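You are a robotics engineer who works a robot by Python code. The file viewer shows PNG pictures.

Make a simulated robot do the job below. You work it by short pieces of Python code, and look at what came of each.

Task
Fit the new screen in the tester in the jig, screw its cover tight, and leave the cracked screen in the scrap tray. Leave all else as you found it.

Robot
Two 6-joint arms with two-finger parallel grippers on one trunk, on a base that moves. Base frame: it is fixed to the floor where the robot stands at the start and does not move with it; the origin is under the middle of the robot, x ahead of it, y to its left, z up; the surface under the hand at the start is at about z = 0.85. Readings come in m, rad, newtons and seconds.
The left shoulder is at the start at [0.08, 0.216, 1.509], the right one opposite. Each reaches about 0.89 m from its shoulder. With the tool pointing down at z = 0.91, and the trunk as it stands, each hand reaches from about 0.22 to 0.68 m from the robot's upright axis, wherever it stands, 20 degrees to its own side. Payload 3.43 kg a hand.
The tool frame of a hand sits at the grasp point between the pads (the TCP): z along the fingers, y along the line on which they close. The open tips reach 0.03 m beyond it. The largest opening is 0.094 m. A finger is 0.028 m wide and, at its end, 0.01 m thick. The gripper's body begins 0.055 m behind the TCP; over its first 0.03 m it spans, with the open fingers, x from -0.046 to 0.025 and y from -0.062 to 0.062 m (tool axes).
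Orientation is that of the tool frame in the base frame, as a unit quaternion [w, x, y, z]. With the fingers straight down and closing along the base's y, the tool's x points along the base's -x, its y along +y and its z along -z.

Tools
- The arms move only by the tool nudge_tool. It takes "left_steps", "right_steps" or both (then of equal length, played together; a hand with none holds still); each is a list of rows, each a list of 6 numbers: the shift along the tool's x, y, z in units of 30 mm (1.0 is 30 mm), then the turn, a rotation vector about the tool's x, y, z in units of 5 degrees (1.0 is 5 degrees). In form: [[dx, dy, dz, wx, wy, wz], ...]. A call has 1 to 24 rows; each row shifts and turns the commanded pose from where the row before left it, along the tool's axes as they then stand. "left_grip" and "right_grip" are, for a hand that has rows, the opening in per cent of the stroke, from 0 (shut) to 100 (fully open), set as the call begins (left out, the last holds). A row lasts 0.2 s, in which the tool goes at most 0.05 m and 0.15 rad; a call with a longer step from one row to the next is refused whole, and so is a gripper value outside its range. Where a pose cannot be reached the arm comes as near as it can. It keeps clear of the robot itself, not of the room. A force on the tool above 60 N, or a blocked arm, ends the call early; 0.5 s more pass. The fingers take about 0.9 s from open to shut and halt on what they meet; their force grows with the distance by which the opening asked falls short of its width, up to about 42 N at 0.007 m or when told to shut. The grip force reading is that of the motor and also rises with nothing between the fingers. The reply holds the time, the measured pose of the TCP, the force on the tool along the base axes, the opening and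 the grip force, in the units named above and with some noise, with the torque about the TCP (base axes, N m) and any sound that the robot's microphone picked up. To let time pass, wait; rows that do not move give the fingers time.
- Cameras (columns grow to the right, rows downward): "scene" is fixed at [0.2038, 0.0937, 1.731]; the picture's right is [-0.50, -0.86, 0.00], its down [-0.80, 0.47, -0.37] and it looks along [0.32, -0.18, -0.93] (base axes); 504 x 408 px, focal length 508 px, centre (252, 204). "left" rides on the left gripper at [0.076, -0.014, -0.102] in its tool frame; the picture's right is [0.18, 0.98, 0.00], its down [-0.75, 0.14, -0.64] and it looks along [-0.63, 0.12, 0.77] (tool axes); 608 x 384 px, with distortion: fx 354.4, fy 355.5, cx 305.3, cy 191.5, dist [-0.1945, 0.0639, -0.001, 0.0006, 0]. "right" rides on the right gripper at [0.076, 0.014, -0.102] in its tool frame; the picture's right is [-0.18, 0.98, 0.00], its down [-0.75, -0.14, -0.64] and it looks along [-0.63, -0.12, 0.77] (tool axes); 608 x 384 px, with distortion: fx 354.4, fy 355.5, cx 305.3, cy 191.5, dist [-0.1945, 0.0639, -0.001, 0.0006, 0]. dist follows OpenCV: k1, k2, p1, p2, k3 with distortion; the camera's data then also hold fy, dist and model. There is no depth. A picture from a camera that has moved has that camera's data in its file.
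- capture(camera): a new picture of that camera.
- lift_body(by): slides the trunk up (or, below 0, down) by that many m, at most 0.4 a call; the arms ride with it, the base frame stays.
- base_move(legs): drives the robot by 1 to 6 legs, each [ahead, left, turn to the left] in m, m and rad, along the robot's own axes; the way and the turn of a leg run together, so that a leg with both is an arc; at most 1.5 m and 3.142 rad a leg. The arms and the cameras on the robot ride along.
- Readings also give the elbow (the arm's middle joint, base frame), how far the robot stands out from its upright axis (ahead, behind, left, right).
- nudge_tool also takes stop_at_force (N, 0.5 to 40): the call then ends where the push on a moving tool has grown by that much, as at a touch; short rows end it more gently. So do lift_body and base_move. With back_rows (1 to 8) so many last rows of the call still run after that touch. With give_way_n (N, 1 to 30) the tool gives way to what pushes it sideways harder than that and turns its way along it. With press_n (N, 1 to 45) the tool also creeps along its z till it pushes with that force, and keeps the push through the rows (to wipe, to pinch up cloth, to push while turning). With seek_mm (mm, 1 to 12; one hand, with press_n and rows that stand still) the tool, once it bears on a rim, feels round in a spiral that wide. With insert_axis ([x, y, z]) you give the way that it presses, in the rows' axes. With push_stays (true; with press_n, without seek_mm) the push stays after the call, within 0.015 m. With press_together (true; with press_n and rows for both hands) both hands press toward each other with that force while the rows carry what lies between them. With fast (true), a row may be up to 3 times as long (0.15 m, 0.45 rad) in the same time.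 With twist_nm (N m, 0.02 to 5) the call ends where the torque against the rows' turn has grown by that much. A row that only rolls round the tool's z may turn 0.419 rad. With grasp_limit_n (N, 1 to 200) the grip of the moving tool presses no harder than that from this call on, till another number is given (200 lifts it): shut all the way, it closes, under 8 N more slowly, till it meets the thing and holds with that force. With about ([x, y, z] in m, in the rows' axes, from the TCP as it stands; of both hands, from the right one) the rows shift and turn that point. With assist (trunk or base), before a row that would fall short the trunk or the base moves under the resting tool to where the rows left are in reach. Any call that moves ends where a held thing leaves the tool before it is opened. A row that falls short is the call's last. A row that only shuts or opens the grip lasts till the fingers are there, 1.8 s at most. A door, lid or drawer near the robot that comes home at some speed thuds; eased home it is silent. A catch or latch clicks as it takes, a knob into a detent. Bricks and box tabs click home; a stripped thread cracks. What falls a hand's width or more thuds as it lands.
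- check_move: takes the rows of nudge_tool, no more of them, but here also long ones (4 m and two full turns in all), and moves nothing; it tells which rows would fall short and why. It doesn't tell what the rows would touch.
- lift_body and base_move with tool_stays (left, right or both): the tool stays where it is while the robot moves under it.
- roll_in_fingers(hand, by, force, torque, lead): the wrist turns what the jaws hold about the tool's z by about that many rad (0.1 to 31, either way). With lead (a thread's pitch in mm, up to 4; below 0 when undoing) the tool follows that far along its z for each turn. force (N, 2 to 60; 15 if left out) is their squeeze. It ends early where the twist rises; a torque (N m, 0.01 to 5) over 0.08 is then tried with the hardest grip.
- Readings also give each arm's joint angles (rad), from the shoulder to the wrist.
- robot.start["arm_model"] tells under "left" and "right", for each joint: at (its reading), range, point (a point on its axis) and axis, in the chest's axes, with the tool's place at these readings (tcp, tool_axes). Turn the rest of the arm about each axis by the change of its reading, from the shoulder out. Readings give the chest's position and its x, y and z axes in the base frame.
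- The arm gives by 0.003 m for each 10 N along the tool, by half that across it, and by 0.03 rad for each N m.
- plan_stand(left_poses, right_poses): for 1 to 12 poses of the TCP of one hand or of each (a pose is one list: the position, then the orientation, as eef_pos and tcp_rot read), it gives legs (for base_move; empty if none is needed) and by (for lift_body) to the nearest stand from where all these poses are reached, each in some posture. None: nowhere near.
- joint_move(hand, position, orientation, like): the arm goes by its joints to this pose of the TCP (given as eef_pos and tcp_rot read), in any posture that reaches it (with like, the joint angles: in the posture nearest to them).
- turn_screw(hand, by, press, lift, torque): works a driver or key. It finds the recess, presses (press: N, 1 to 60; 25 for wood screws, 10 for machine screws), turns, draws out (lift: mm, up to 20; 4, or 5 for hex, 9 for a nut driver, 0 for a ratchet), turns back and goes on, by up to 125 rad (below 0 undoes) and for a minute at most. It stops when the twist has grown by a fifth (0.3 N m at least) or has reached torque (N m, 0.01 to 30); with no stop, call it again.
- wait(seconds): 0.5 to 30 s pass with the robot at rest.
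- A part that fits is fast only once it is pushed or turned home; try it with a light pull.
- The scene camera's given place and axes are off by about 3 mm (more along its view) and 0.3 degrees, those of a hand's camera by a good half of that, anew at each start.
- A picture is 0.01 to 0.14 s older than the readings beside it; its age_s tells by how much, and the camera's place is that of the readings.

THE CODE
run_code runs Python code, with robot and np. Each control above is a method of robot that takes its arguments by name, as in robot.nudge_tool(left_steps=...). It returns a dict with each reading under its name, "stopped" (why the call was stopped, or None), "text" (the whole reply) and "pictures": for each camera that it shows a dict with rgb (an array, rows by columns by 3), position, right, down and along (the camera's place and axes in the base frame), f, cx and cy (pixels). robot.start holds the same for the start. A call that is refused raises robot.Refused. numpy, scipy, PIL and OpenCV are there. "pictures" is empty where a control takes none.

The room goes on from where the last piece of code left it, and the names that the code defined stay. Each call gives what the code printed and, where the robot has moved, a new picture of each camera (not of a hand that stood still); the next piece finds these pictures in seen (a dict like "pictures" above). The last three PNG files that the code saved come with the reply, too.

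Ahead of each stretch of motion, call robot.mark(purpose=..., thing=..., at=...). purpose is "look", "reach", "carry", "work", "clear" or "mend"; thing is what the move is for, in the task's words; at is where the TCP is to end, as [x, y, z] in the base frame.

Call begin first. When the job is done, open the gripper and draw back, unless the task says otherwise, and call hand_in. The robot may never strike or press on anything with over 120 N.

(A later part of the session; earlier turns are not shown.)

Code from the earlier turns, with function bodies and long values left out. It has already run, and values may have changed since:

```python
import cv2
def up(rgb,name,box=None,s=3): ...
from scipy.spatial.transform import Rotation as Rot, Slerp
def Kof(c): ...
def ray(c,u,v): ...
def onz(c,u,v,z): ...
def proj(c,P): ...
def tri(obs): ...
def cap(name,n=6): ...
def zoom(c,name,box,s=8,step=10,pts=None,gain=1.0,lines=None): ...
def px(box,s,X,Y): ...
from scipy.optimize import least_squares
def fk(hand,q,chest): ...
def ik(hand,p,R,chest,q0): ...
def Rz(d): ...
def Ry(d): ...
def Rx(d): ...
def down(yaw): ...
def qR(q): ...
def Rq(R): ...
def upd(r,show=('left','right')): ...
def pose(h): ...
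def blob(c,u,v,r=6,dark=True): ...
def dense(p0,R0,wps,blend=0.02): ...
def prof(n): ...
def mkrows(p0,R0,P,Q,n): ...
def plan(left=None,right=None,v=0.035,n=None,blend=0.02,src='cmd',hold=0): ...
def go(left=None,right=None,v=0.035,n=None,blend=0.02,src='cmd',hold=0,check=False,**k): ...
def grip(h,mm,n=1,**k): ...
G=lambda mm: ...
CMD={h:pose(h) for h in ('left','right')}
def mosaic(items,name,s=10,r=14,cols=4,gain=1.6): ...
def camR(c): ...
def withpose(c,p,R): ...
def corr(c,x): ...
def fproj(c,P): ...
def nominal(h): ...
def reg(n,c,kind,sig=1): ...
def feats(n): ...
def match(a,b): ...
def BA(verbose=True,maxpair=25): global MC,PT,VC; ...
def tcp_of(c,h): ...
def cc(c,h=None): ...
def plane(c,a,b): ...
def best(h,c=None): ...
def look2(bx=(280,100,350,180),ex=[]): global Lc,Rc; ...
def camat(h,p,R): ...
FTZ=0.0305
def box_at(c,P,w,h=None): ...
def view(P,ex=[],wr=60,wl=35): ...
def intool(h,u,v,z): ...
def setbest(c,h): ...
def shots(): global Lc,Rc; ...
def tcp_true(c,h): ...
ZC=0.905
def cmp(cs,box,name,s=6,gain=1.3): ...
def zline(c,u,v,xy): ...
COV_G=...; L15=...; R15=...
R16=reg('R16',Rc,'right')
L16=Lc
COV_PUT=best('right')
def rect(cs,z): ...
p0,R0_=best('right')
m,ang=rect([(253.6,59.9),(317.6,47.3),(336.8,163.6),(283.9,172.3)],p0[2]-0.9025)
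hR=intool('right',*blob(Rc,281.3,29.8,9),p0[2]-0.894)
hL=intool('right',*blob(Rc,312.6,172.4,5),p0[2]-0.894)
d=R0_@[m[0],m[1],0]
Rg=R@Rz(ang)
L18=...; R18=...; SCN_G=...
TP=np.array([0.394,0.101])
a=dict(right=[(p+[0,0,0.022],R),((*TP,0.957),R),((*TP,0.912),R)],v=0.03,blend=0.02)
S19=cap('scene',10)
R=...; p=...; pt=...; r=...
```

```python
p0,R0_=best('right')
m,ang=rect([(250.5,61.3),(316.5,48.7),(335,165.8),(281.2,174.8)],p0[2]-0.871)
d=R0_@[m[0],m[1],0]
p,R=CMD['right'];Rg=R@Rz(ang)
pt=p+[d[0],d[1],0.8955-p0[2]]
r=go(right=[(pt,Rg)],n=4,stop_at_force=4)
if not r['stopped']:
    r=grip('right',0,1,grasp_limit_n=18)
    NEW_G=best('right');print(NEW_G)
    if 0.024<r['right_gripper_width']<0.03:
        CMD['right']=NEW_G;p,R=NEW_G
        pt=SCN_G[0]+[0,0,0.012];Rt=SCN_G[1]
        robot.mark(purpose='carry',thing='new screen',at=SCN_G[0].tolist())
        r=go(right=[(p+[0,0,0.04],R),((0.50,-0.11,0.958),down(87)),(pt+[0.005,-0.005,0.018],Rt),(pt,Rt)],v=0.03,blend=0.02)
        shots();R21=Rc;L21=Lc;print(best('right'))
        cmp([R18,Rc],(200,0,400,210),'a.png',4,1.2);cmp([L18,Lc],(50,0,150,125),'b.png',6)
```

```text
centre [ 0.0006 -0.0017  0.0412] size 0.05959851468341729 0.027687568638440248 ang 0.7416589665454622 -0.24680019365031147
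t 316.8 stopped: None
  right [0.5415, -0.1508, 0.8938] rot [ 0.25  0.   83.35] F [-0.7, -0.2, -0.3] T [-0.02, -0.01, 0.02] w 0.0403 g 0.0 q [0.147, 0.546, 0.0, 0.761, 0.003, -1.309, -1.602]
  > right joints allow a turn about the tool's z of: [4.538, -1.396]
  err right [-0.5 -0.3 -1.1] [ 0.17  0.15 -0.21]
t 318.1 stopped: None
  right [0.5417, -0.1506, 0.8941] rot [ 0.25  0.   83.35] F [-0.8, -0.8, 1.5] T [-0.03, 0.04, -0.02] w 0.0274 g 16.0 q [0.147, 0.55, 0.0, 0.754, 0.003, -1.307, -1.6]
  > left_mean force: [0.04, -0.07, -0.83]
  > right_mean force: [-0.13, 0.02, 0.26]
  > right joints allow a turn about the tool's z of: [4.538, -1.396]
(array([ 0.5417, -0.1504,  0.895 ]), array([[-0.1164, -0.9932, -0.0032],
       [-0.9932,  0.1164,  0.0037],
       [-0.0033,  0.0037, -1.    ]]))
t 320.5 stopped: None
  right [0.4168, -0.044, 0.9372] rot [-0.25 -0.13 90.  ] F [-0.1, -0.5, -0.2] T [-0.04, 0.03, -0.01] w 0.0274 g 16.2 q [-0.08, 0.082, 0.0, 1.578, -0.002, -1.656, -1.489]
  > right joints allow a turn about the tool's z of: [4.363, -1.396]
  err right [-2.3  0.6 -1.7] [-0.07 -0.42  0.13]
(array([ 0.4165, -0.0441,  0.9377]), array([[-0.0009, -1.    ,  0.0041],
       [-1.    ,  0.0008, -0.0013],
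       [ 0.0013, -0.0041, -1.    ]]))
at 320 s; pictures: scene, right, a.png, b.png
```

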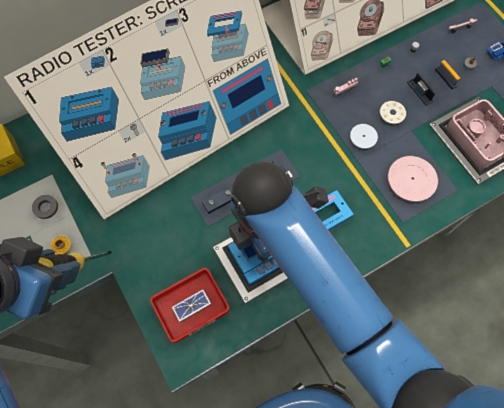

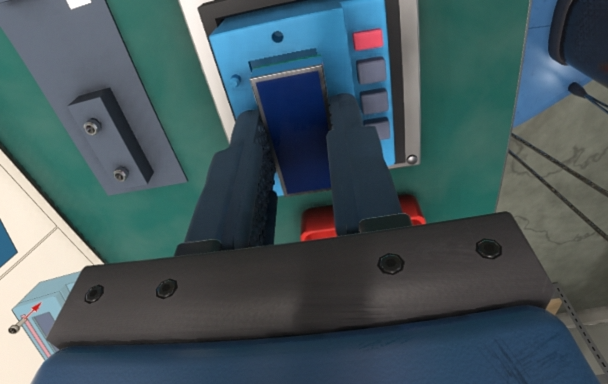

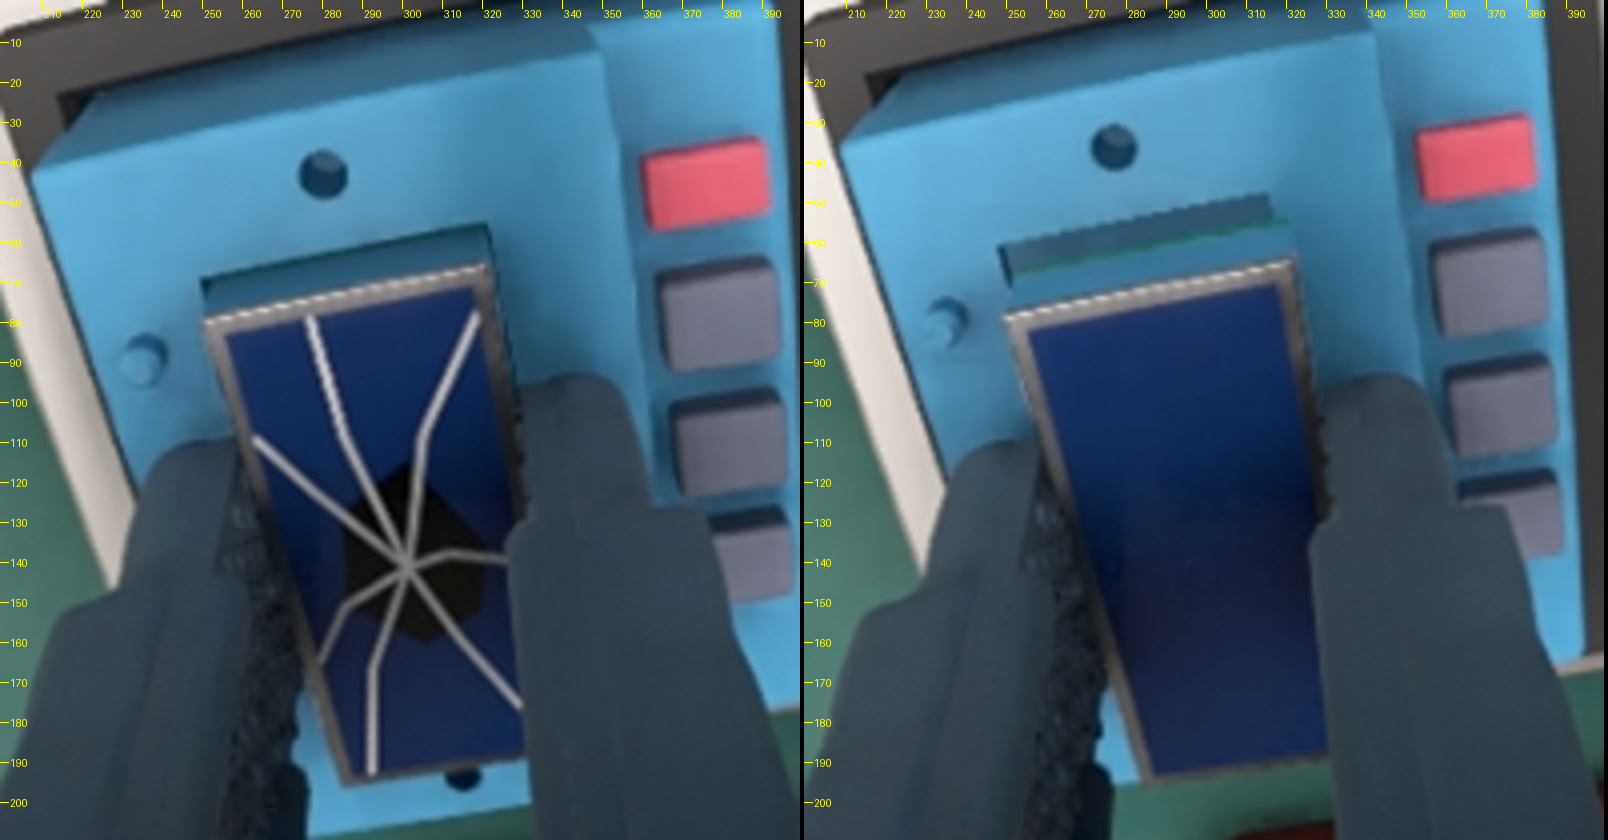

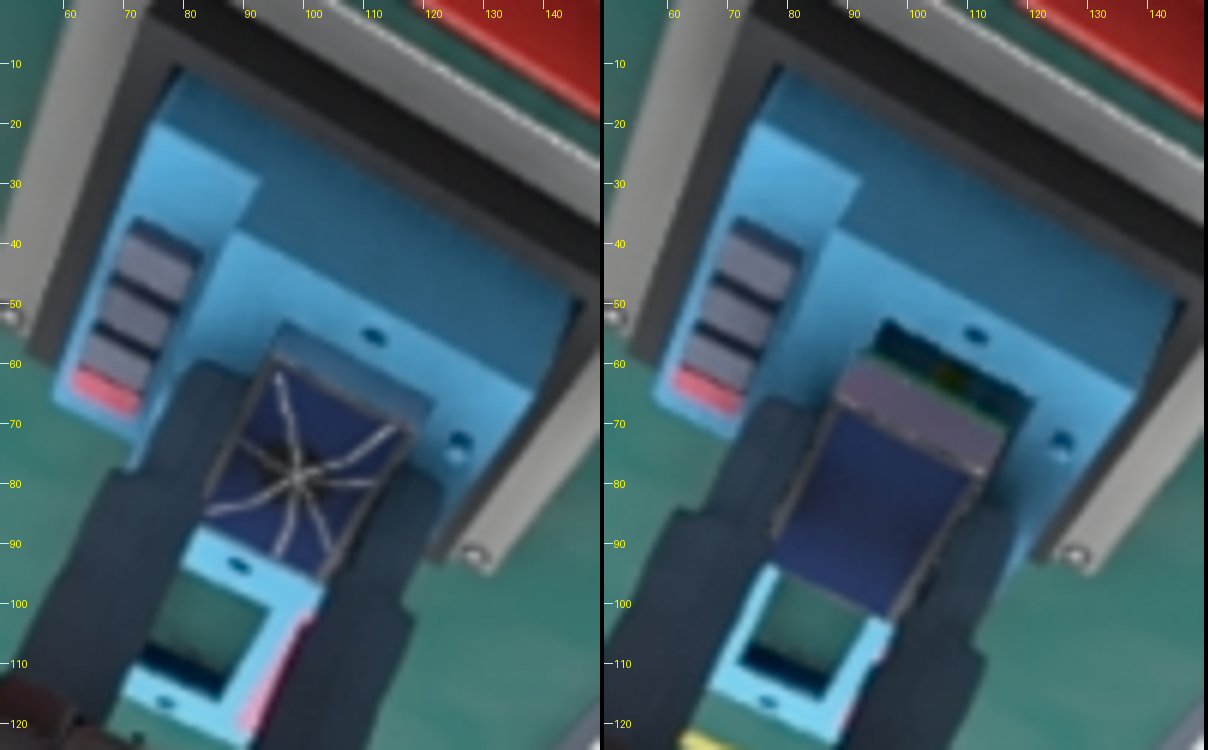

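```python
def track(a,b,uv,guess,r=9,s=12):
    ga=cv2.cvtColor(a['rgb'],cv2.COLOR_RGB2GRAY).astype(np.float32);gb=cv2.cvtColor(b['rgb'],cv2.COLOR_RGB2GRAY).astype(np.float32)
    T=cv2.getRectSubPix(ga,(2*r+1,2*r+1),tuple(map(float,uv)));W=cv2.getRectSubPix(gb,(2*(r+s)+1,)*2,tuple(map(float,guess)))
    k=6;T=cv2.resize(T,None,fx=k,fy=k,interpolation=cv2.INTER_CUBIC);W=cv2.resize(W,None,fx=k,fy=k,interpolation=cv2.INTER_CUBIC)
    m=cv2.matchTemplate(W,T,cv2.TM_CCOEFF_NORMED);y,x=np.unravel_index(m.argmax(),m.shape)
    return np.array(guess)+np.array([x,y])/k-s,m.max()
def locate(ref,refpose,cur,pts,prior):
    c0=camat('right',*refpose);P=np.array([onz(c0,u,v,z) for u,v,z in pts])
    g=fproj(camat('right',*prior),P);T=[track(ref,cur,x[:2],y) for x,y in zip(pts,g)]
    uv=np.array([t[0] for t in T]);sc=np.array([t[1] for t in T]);ok=sc>0.8
    def f(x):
        return np.r_[((fproj(camat('right',prior[0]+x[:3],Rot.from_rotvec(x[3:]).as_matrix()@prior[1]),P)-uv)[ok]/0.3).ravel(),x[:3]/0.001,x[3:]/0.002]
    s=least_squares(f,np.zeros(6),loss='soft_l1',x_scale=1e-3)
    print('score',np.round(sc,2),'res',np.round(f(s.x)[:-6]*.3,1),'corr',np.round(s.x*1000,2))
    return prior[0]+s.x[:3],Rot.from_rotvec(s.x[3:]).as_matrix()@prior[1]
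PTS18=[(280.4,43.2,0.894),(207.5,43,0.894),(360,40,0.885),(392,52,0.885)]
c0=camat('right',*SCN_G)
for P in [(0.5396,-0.0532,0.872),(0.5397,-0.0173,0.872),(0.3575,0.0145,0.859),(0.5083,0.0092,0.8515),(0.5738,0.0096,0.8515)]:
    PTS18.append((*fproj(c0,np.array(P))[0],P[2]))
mosaic([(R18,u,v) for u,v,z in PTS18],'a.png',8,14,5,1.2)
cur=locate(R18,SCN_G,R21,PTS18,best('right'))
print(SCN_G[0]-cur[0],np.degrees(Rot.from_matrix(SCN_G[1]@cur[1].T).as_rotvec()))
for uv in [(256,83),(317,71)]: print(uv,track(R18,R21,uv,uv,4,4))
for c,ps,e in ((R18,SCN_G,[(249.3,69.2),(321.3,54.8)]),(R21,cur,[(247.7,61),(315.7,47.5)])):
    print('pocket edge',[onz(camat('right',*ps),*x,0.894) for x in e])
print('screen edge',[SCN_G[0]+SCN_G[1]@intool('right',*x,0.0243) for x in [(249.4,78.2),(322,63.8)]])
```

```text
score [0.99 0.99 0.96 1.   0.93 0.93 0.97 0.99 0.99] res [-0.1  0.1 -0.3 -0.2  0.3  0.1 -0.1  0.1  0.2 -0.2  0.1 -0.  -0.  -0.1  0.2  0.2 -0.3  0.1] corr [ 0.27 -0.25 -0.47  0.37  0.87 -0.15]
[ 0.0023 -0.0002 -0.0103] [ 0.0437  0.3636 -0.0775]
(256, 83) (array([255.3333,  82.1667]), np.float32(0.9852826))
(317, 71) (array([317.1667,  70.1667]), np.float32(0.9907737))
pocket edge [array([ 0.4336, -0.0746,  0.894 ]), array([ 0.4048, -0.0747,  0.894 ])]
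pocket edge [array([ 0.4337, -0.0746,  0.894 ]), array([ 0.4047, -0.0746,  0.894 ])]
screen edge [array([ 0.4327, -0.074 ,  0.9025]), array([ 0.405 , -0.0741,  0.9026])]
at 320 s; pictures: a.png
```

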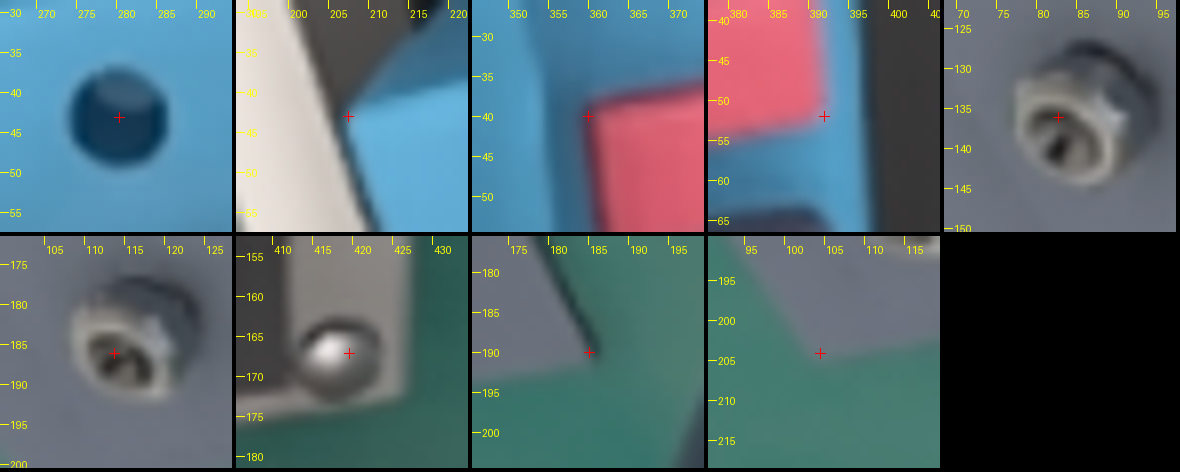

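```python
TGT=(SCN_G[0]+[0.0003,0.0004,0],SCN_G[1])
CMD['right']=cur
r=go(right=[(TGT[0]+[0,0,0.0065],TGT[1])],n=2)
shots();cur=locate(R18,SCN_G,Rc,PTS18,best('right'))
e=TGT[0]+TGT[1]@[0,0,0.037]-cur[0]-cur[1]@[0,0,0.037];print(e,np.degrees(Rot.from_matrix(SCN_G[1]@cur[1].T).as_rotvec()))
CMD['right']=cur;p,R=cur
r=go(right=[(p+[e[0],e[1],-0.001],R),(p+e+[0,0,-0.002],R)],n=6,blend=0.0005,stop_at_force=4)
shots();cur=locate(R18,SCN_G,Rc,PTS18,best('right'));print(cur[0]-SCN_G[0])
cmp([R18,Rc],(200,0,400,210),'a.png',4,1.2);cmp([L18,Lc],(50,0,150,125),'b.png',6)
```

```text
t 321.3 stopped: None
  right [0.4193, -0.0442, 0.9318] rot [ 0.13  0.64 90.  ] F [-1.2, 0.3, 0.1] T [0.02, 0.02, -0.01] w 0.0274 g 16.4 q [-0.082, 0.101, 0.0, 1.543, -0.003, -1.651, -1.489]
  > right joints allow a turn about the tool's z of: [4.363, -1.396]
  err right [-0.1 -0.  -1.6] [-0.31  0.31  0.13]
score [0.99 0.98 0.98 1.   0.93 0.94 0.98 0.98 0.99] res [-0.3  0.   0.6 -0.3 -0.1  0.2  0.1  0.  -0.1  0.   0.1 -0.1  0.  -0.   0.   0.1 -0.1  0. ] corr [-0.26  0.38 -0.77  0.73  0.14 -1.82]
[-0.0007 -0.0002 -0.006 ] [ 0.209  -0.2501 -0.015 ]
t 322.7 stopped: None
  right [0.4211, -0.0449, 0.9247] rot [ 0.13  0.51 90.  ] F [-0.7, 0.6, 0.2] T [0.02, -0.01, -0.04] w 0.0274 g 16.0 q [-0.08, 0.101, 0.0, 1.52, -0.003, -1.628, -1.489]
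  > right joints allow a turn about the tool's z of: [4.363, -1.396]
  err right [ 1.5 -0.9 -0.2] [-0.02 -0.02  0.12]
score [1.   0.99 0.97 1.   0.94 0.94 0.99 0.99 0.99] res [-0.2  0.1  0.3  0.1  0.   0.  -0.  -0.6 -0.2 -0.1  0.1  0.1 -0.   0.2  0.   0.2 -0.1 -0.2] corr [-0.46  0.79  0.29  0.67  0.03 -0.32]
[ 0.0008  0.0004 -0.0008]
at 323 s; pictures: scene, right, a.png, b.png
```

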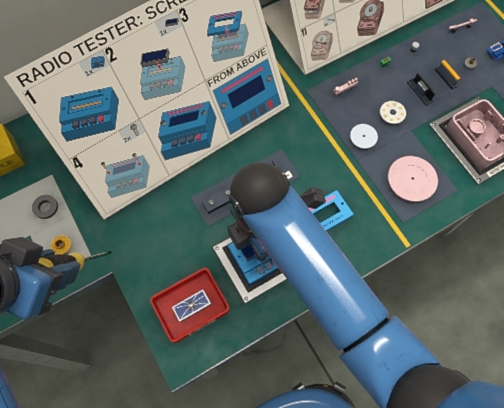

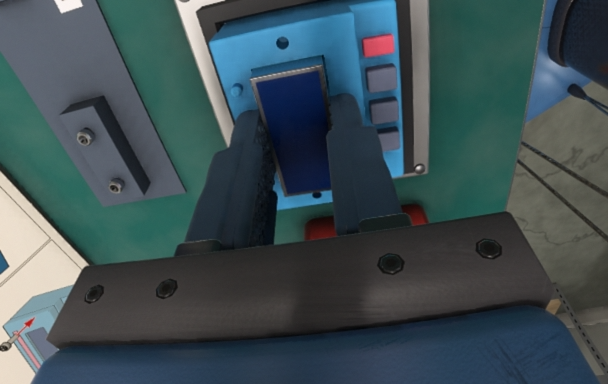

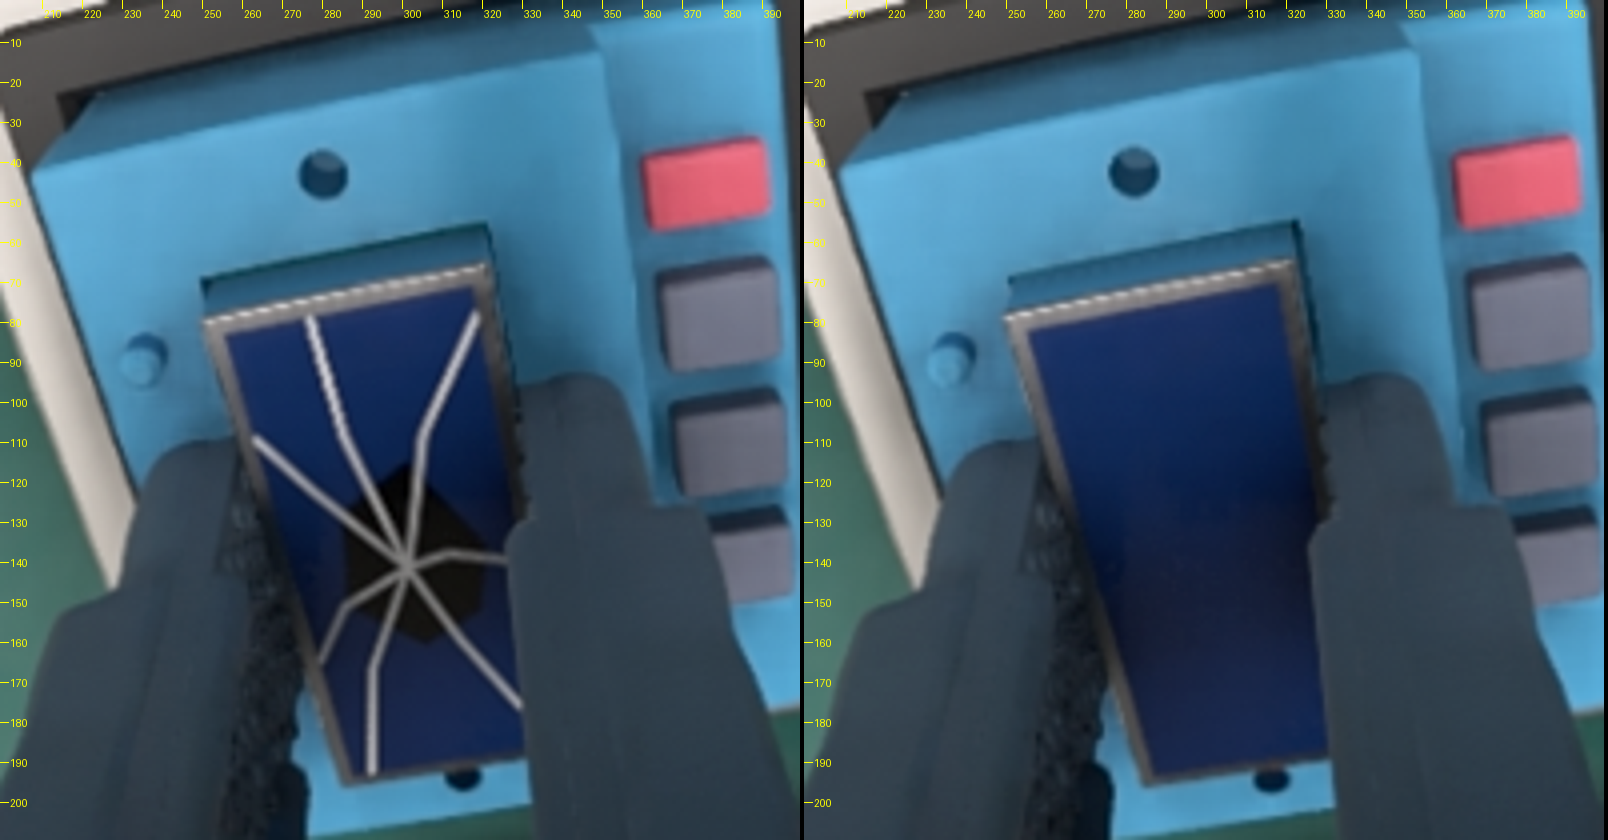

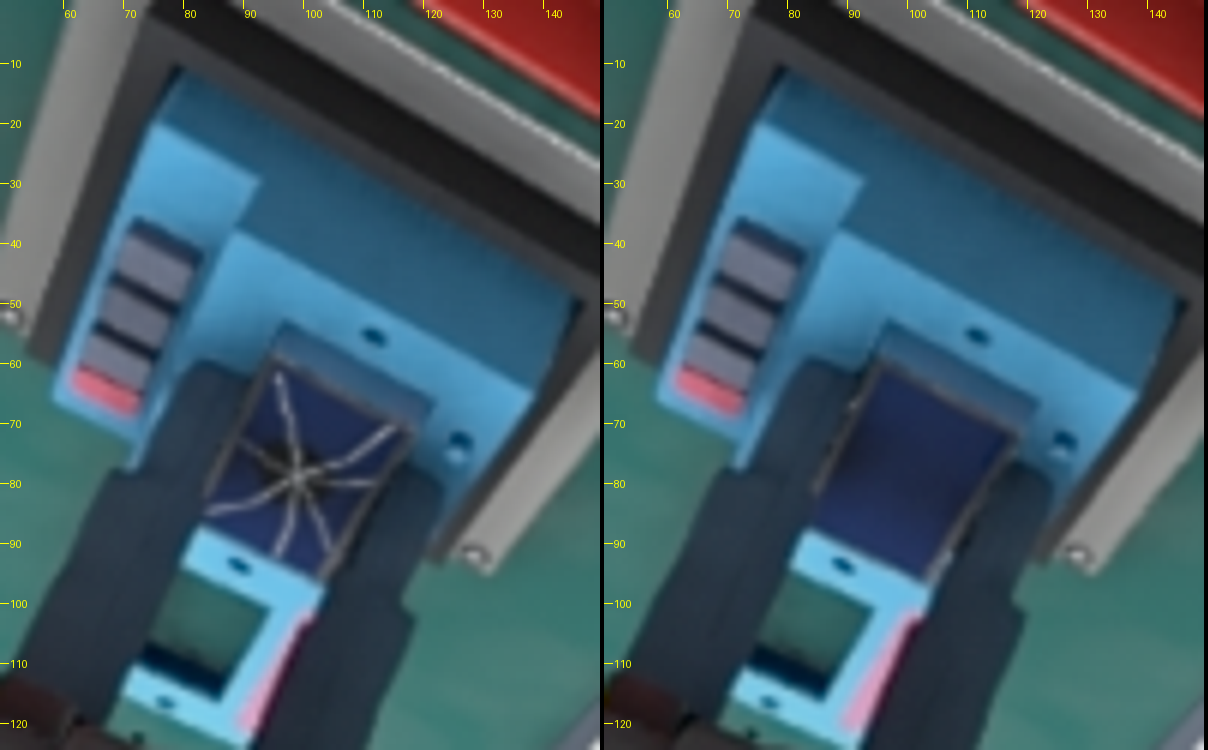

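```python
p,R=CMD['right']
robot.mark(purpose='work',thing='new screen',at=(p+[0,0,-0.001]).tolist())
r=go(right=[(p+[-0.0004,0,-0.0025],R)],n=3,stop_at_force=4)
print(best('right')[0])
if r['stopped']:
    CMD['right']=best('right');p,R=CMD['right']
    robot.mark(purpose='clear',thing='new screen',at=(p+[0,0,0.025]).tolist())
    grip('right',38,1)
    pt=COV_PUT[0]+[0,0,0.022]
    robot.mark(purpose='reach',thing='cover',at=COV_PUT[0].tolist())
    r=go(right=[(p+[0,0,0.028],R),((0.42,-0.16,0.952),COV_PUT[1]),(pt+[0,0,0.015],COV_PUT[1]),(pt,COV_PUT[1])],v=0.03,blend=0.02,right_grip=G(68))
    shots();print(best('right'))
    cmp([R16,Rc],(190,0,400,230),'a.png',3,1.2);cmp([L16,Lc],(50,0,150,125),'b.png',6)
```

```text
t 323.9 stopped: stopped in row 3 (right hand): the force on the tool changed by as much as was asked; the commanded pose now lies on the row's line, as far along as the tool got
  right [0.4211, -0.0451, 0.9247] rot [ 0.25  0.51 90.  ] F [-0.6, -0.2, 0.7] T [0.02, -0.03, 0.04] w 0.0274 g 15.5 q [-0.08, 0.101, 0.0, 1.52, -0.003, -1.628, -1.491]
  > right joints allow a turn about the tool's z of: [4.363, -1.396]
  > stopped in row 3 (right hand): the force on the tool changed by as much as was asked; the commanded pose now lies on the row's line, as far along as the tool got
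  err right [ 1.9 -1.1  2.3] [0.06 0.06 0.12]
[ 0.4203 -0.0451  0.9257]
t 324.7 stopped: None
  right [0.4213, -0.045, 0.9242] rot [ 0.25  0.51 90.  ] F [0.7, -0.3, -0.3] T [-0.02, 0.0, -0.02] w 0.0383 g 0.0 q [-0.08, 0.101, 0.0, 1.518, -0.003, -1.627, -1.491]
  > left_mean force: [-0.17, 0.15, -1.16]
  > right_mean force: [-0.41, -0.07, 0.45]
  > right joints allow a turn about the tool's z of: [4.363, -1.396]
t 327.0 stopped: None
  right [0.4181, -0.1852, 0.904] rot [ 0.38 -0.13 90.  ] F [-1.3, 0.8, 0.0] T [0.0, -0.02, 0.02] w 0.0682 g 0.1 q [0.278, 0.141, 0.0, 1.407, 0.005, -1.553, -1.848]
  > right joints allow a turn about the tool's z of: [4.712, -1.047]
  err right [-2.  -0.  -2.2] [ 0.14 -0.02 -0.2 ]
(array([ 0.4185, -0.1851,  0.9057]), array([[-0.0008, -1.    , -0.0035],
       [-1.    ,  0.0008,  0.0058],
       [-0.0058,  0.0035, -1.    ]]))
at 327 s; pictures: scene, right, a.png, b.png
```

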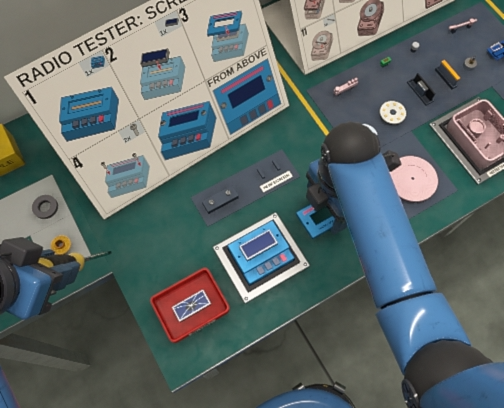

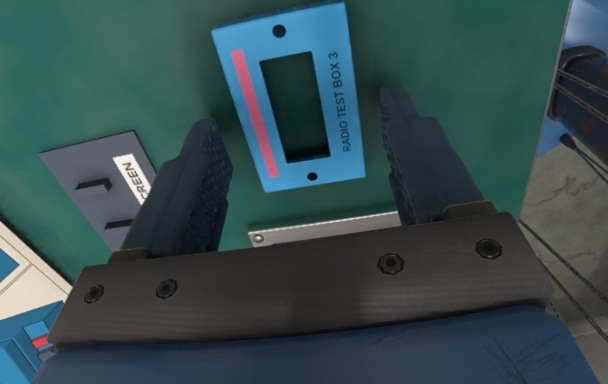

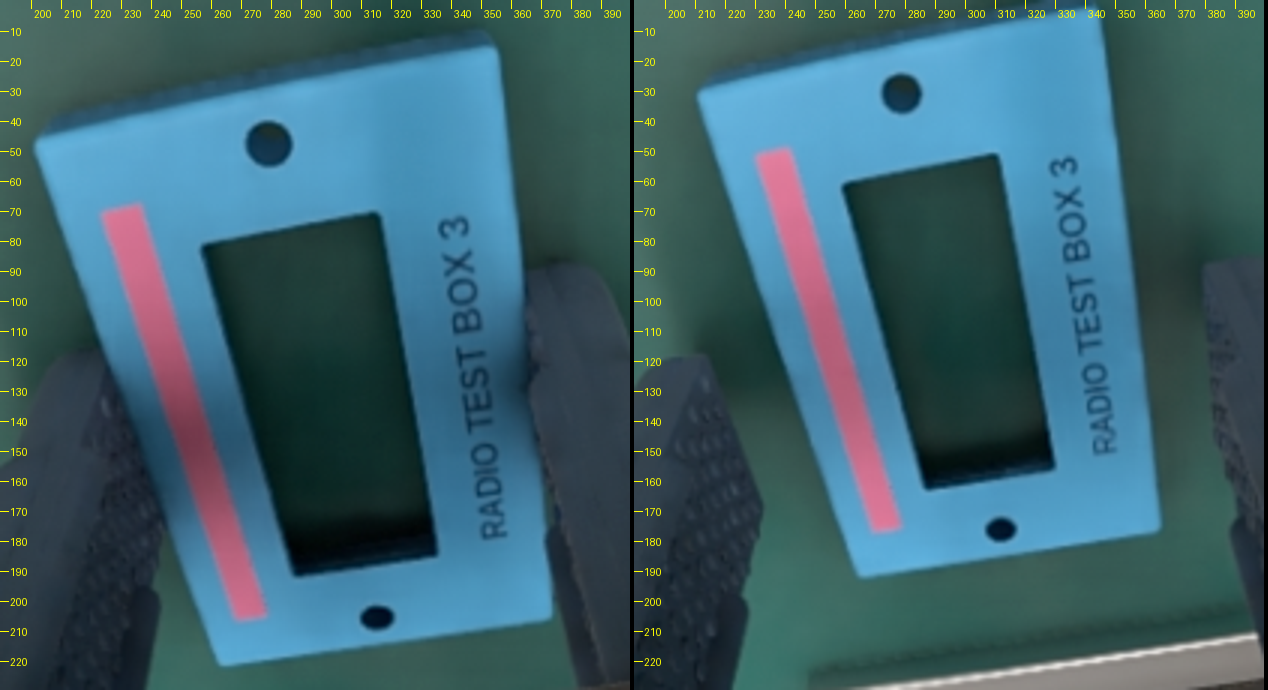

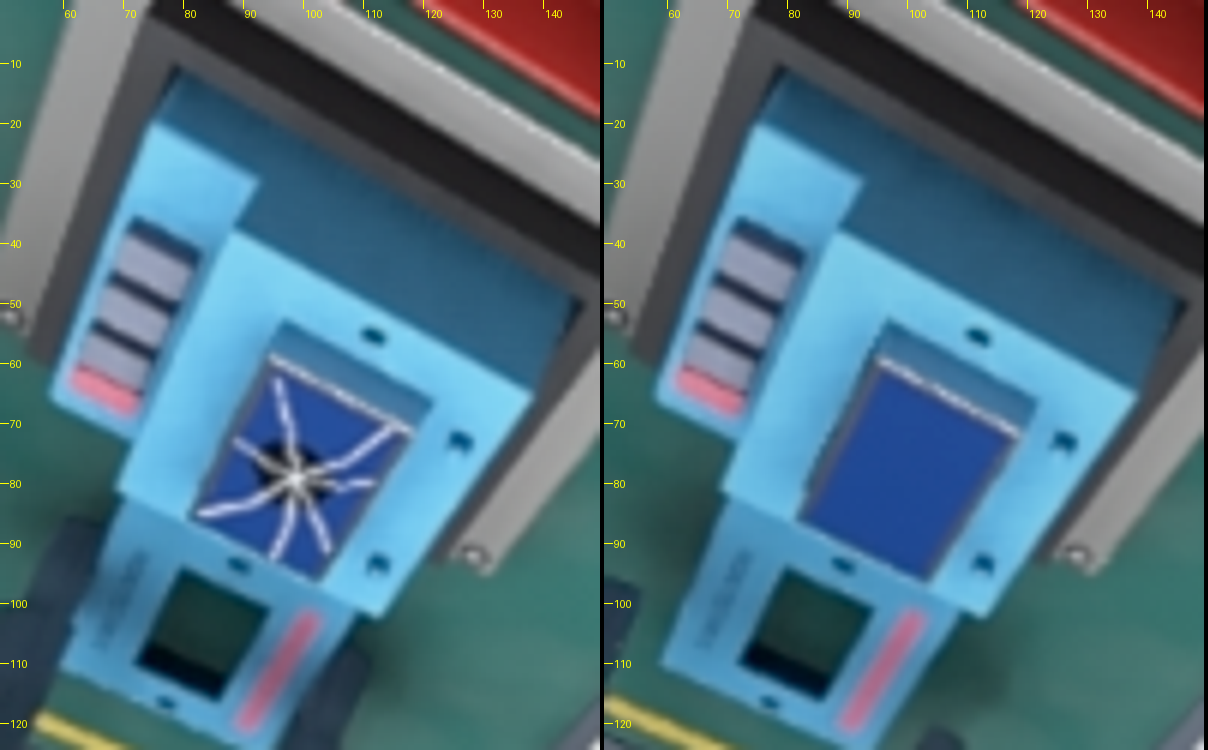

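```python
def holes(c,z,g=((279,47.5),(315,205.5))):
    a=blob(c,*g[0],11);b=blob(c,*g[1],8);hR=intool('right',*a,z);hL=intool('right',*b,z)
    m=(hR+hL)/2;ang=np.degrees(np.arctan2(*(hR-hL)[1::-1]));print('holes',np.round(a,1),np.round(b,1),m,np.linalg.norm(hR-hL),ang);return m,ang
m15,a15=holes(R15,0.023)
p0,R0_=best('right')
m,ang=holes(Rc,p0[2]-0.8613,((279,31),(312,176)))
d=R0_@[m[0]-m15[0],m[1]-m15[1],0]
CMD['right']=(p0,R0_);Rg=R0_@Rz(ang-a15)
pt=p0+[d[0],d[1],0.8842-p0[2]]
r=go(right=[(pt,Rg)],n=4,stop_at_force=4)
if not r['stopped']:
    r=grip('right',0,1,grasp_limit_n=22)
    if 0.052<r['right_gripper_width']<0.058:
        CMD['right']=best('right');p,R=CMD['right']
        pt=COV_G[0]+[0,0,0.015];Rt=COV_G[1]
        robot.mark(purpose='carry',thing='cover',at=COV_G[0].tolist())
        r=go(right=[(p+[0,0,0.055],R),((0.42,-0.15,0.962),R),(pt+[0,-0.005,0.017],Rt),(pt,Rt)],v=0.03,blend=0.02)
        shots();print(best('right'))
        holes(Rc,0.023)
        cmp([R15,Rc],(0,0,608,260),'a.png',1,1.2);cmp([L15,Lc],(50,0,150,125),'b.png',6)
```

```text
holes [279.2  47.6] [315.5 205.8] [ 0.0008 -0.      0.023 ] 0.07623123989371611 0.10405903141466666
holes [278.8  30.7] [311.9 176.1] [ 0.002  -0.0012  0.0444] 0.07522060447722798 -0.09128813302503629
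t 328.3 stopped: None
  right [0.4203, -0.1861, 0.884] rot [ 0.51 -0.13 90.49] F [0.1, 0.0, -0.9] T [-0.01, -0.01, -0.02] w 0.0682 g 0.0 q [0.281, 0.159, 0.0, 1.318, 0.005, -1.48, -1.861]
  > right joints allow a turn about the tool's z of: [4.712, -1.047]
  err right [ 0.7  0.2 -0.2] [0.07 0.04 0.34]
t 329.4 stopped: None
  right [0.4202, -0.1858, 0.8845] rot [ 0.   -0.25 90.49] F [1.1, -0.5, 1.4] T [0.08, 0.04, 0.0] w 0.055 g 19.0 q [0.279, 0.154, 0.0, 1.325, 0.003, -1.477, -1.859]
  > left_mean force: [-0.24, -0.14, -0.77]
  > right_mean force: [-0.18, 0.0, 0.56]
  > right joints allow a turn about the tool's z of: [4.712, -1.047]
t 331.9 stopped: None
  right [0.4204, -0.0442, 0.9418] rot [ 0.76  0.25 89.84] F [0.2, -0.2, 0.0] T [0.0, -0.04, 0.01] w 0.055 g 19.4 q [-0.079, 0.101, 0.0, 1.571, 0.007, -1.682, -1.491]
  > right joints allow a turn about the tool's z of: [4.363, -1.396]
  err right [ 0.5 -1.2 -1.3] [ 0.18  0.41 -0.38]
(array([ 0.4203, -0.0441,  0.9426]), array([[-0.0011, -0.9999, -0.011 ],
       [-1.    ,  0.001 ,  0.0059],
       [-0.0058,  0.011 , -0.9999]]))
holes [280.3  50.2] [315.9 205.8] [0.0002 0.0002 0.023 ] 0.07524651243821769 0.08801580599619188
at 332 s; pictures: scene, right, a.png, b.png
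```

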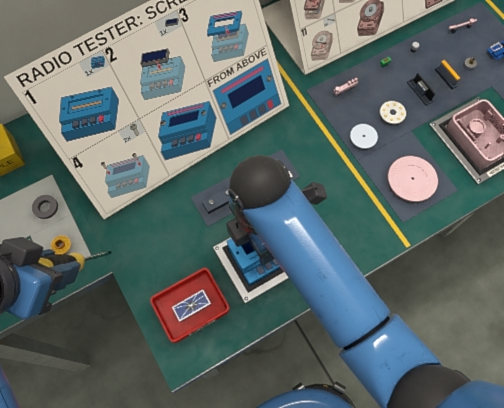

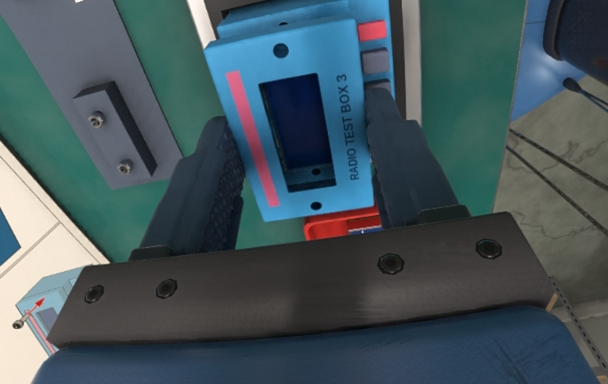

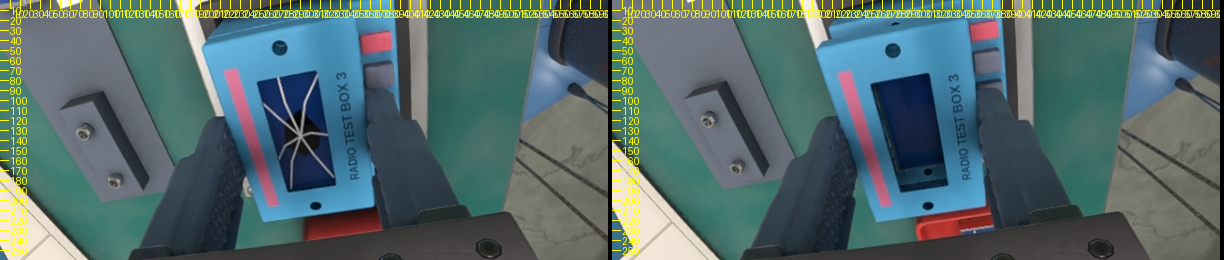

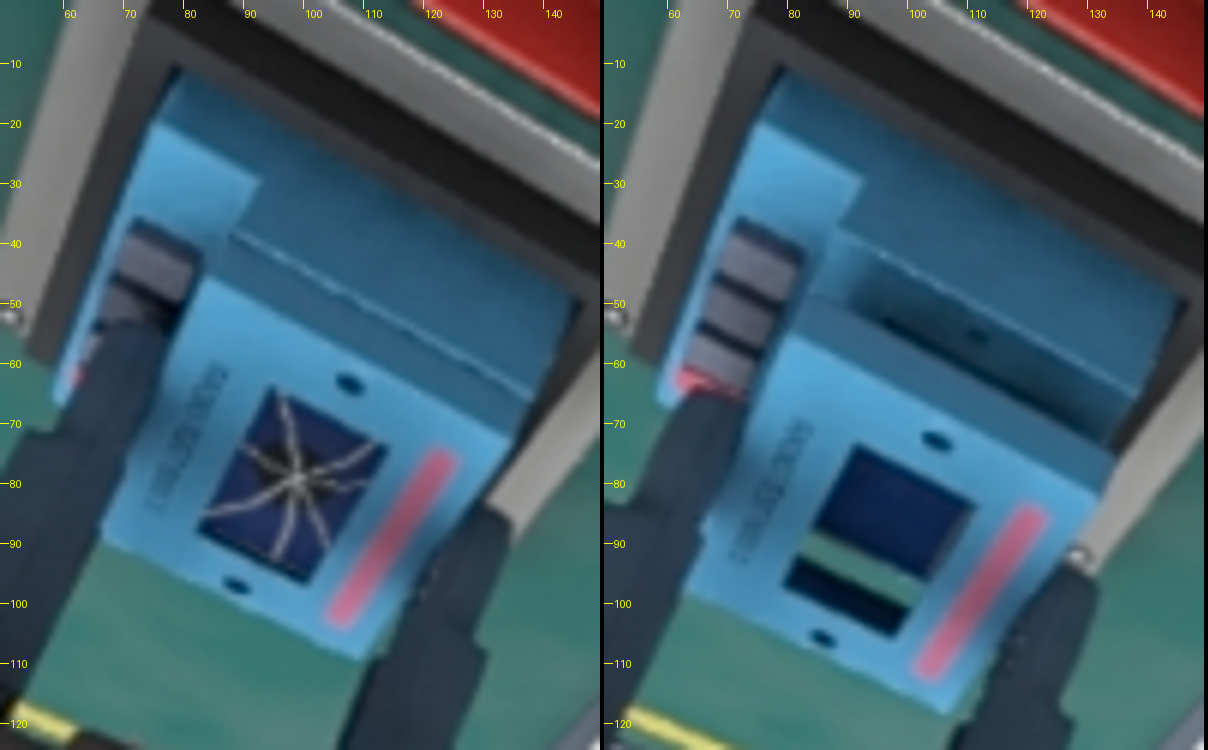

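```python
# cover in hand: pose of the hand if the cover were at its old seat
CP15=[(279.2,47.6,ZC),(315.5,205.8,ZC),(224,70,ZC),(237,68,ZC),(268,206,ZC),(278,204,ZC),(341,76,ZC),(345,105,ZC),(350,140,ZC),(354,174,ZC)]
def locate2(ref,refpose,cur,pts,prior,sp=0.003,sr=0.01,r=6):
    c0=camat('right',*refpose);P=np.array([onz(c0,u,v,z) for u,v,z in pts])
    g=fproj(camat('right',*prior),P);T=[track(ref,cur,x[:2],y,r,6) for x,y in zip(pts,g)]
    uv=np.array([t[0] for t in T]);sc=np.array([t[1] for t in T]);ok=sc>0.8
    f=lambda x: np.r_[((fproj(camat('right',prior[0]+x[:3],Rot.from_rotvec(x[3:]).as_matrix()@prior[1]),P)-uv)[ok]/0.2).ravel(),x[:3]/sp,x[3:]/sr]
    s=least_squares(f,np.zeros(6),loss='soft_l1',x_scale=1e-3)
    print('score',np.round(sc,2),'res',np.round(f(s.x)[:-6]*.2,1),'corr',np.round(s.x*1000,2))
    return prior[0]+s.x[:3],Rot.from_rotvec(s.x[3:]).as_matrix()@prior[1]
G15=locate(R18,SCN_G,R15,PTS18[2:6]+PTS18[7:],COV_G)
TGT=locate2(R15,G15,Rc,CP15,G15)
PT_C=PTS18[2:6]+PTS18[7:]+[(315.5,193.5,0.894)][:0]
cur=locate(R18,SCN_G,Rc,PT_C,best('right'))
e=TGT[0]+TGT[1]@[0,0,0.035]-cur[0]-cur[1]@[0,0,0.035];print(G15[0],TGT[0],cur[0],e,np.degrees(Rot.from_matrix(TGT[1]@cur[1].T).as_rotvec()))
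print('body left hole now',onz(camat('right',*cur),*blob(Rc,316,172,5),0.894),'cover holes when seated',[onz(camat('right',*G15),*x) for x in CP15[:2]])
zoom(Rc,'a.png',(190,0,400,230),4,20,gain=1.2)
```

```text
score [0.84 0.99 0.92 0.93 0.46 0.99] res [-2.4 -0.2  0.5  0.2  0.1 -0.1  0.   0.2 -0.  -0. ] corr [-0.46 -0.04 -0.32  0.19  0.72  0.36]
score [0.91 1.   0.93 0.95 0.85 0.96 0.98 0.99 0.99 0.99] res [-0.   0.2  0.2 -0.2  0.1 -0.1 -0.1 -0.1  0.2  0.  -0.8  0.2  0.   0.  -0.1  0.1  0.   0.1 -0.  -0.1] corr [ 0.13 -1.62  1.59  4.08  3.95 -0.79]
score [0.8  0.99 0.9  0.93 0.47 0.99] res [-3.8  0.3  0.5 -0.1  0.1 -0.2  0.2 -0.1 -0.2  0.2] corr [ 0.24  1.3  -0.03  0.69 -0.16 -0.27]
[ 0.4194 -0.0431  0.9278] [ 0.4195 -0.0447  0.9294] [ 0.4205 -0.0428  0.9425] [-0.0009 -0.0019 -0.0131] [ 0.01   -0.1161  0.2695]
body left hole now [ 0.4191 -0.0063  0.894 ] cover holes when seated [array([ 0.4194, -0.082 ,  0.905 ]), array([ 0.4192, -0.0057,  0.905 ])]
at 332 s; pictures: a.png
```

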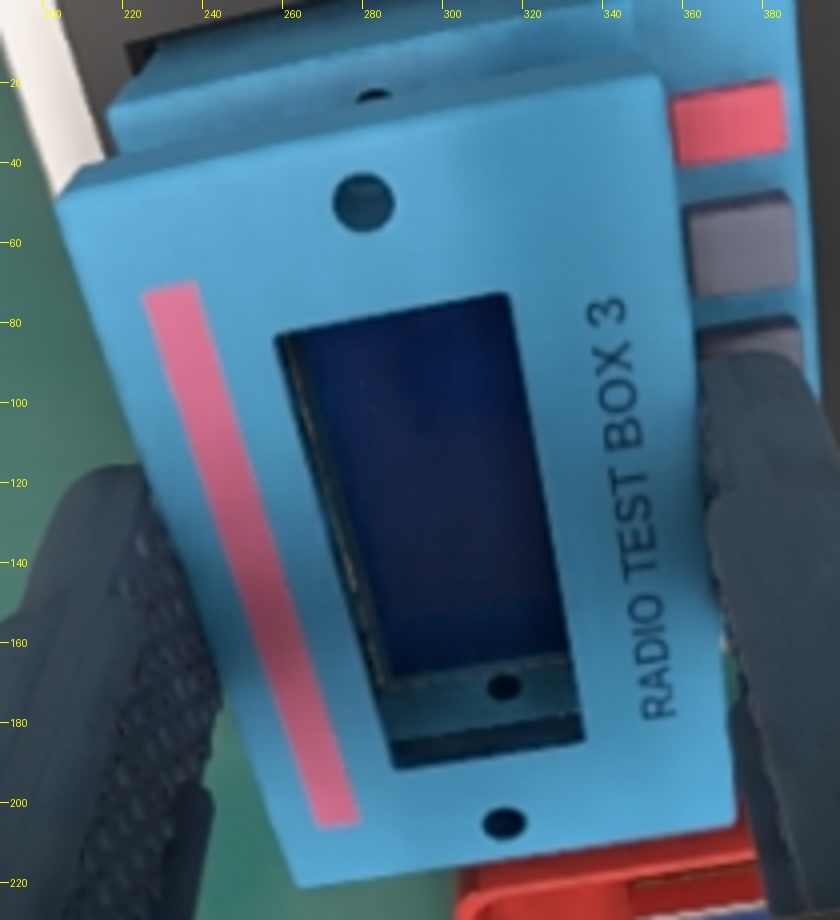

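```python
PT_C=[PTS18[i] for i in (3,4,5,8)]
CMD['right']=cur;p,R=cur
r=go(right=[(p+[e[0],e[1],-0.002],Rz(0.25)@R)],n=2)
shots();cur=locate(R18,SCN_G,Rc,PT_C,best('right'))
e=TGT[0]+TGT[1]@[0,0,0.035]-cur[0]-cur[1]@[0,0,0.035];print(e,np.degrees(Rot.from_matrix(TGT[1]@cur[1].T).as_rotvec()))
print('body left hole now',onz(camat('right',*cur),*blob(Rc,*fproj(camat('right',*cur),np.array([0.4191,-0.0063,0.894]))[0],4),0.894))
CMD['right']=cur;p,R=cur
r=go(right=[(p+[e[0],e[1],-0.001],R),(p+e+[0,0,-0.003],R)],n=8,blend=0.0005,stop_at_force=4)
shots();cur=locate(R18,SCN_G,Rc,PT_C,best('right'));print(cur[0]-TGT[0])
cmp([R15,Rc],(190,0,400,230),'a.png',3,1.2);cmp([L15,Lc],(50,0,150,125),'b.png',6)
```

```text
t 332.5 stopped: None
  right [0.4207, -0.0449, 0.9395] rot [ 0.76  0.25 89.84] F [-0.3, -0.5, -0.9] T [-0.01, -0.01, -0.01] w 0.055 g 19.8 q [-0.075, 0.101, 0.0, 1.566, 0.007, -1.676, -1.494]
  > right joints allow a turn about the tool's z of: [4.363, -1.396]
  err right [ 1.1 -0.2 -1. ] [-0.05  0.03 -0.33]
score [0.99 0.92 0.94 0.98] res [ 0.   0.1 -0.1 -0.   0.2 -0.2 -0.1  0.2] corr [-0.6   0.33 -0.18  0.17  0.11 -0.45]
[-0.0005 -0.0002 -0.0109] [ 0.0036 -0.1134  0.2974]
body left hole now [ 0.4189 -0.0061  0.894 ]
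t 334.8 stopped: stopped in row 8 (right hand): the force on the tool changed by as much as was asked; the commanded pose now lies on the row's line, as far along as the tool got
  right [0.4199, -0.0448, 0.9285] rot [ 0.76  0.25 90.48] F [0.8, 0.0, 1.8] T [0.05, 0.02, -0.01] w 0.055 g 19.3 q [-0.075, 0.101, 0.0, 1.529, 0.007, -1.639, -1.503]
  > right joints allow a turn about the tool's z of: [4.363, -1.396]
  > stopped in row 8 (right hand): the force on the tool changed by as much as was asked; the commanded pose now lies on the row's line, as far along as the tool got
  err right [ 0.3 -0.1  2.1] [-0.05  0.03  0.59]
score [0.99 0.93 0.93 0.99] res [-0.   0.   0.1 -0.2  0.1  0.2 -0.1 -0. ] corr [-0.39  0.54 -0.12  0.21  0.27 -1.  ]
[ 0.0003  0.0005 -0.0004]
at 335 s; pictures: scene, right, a.png, b.png
```

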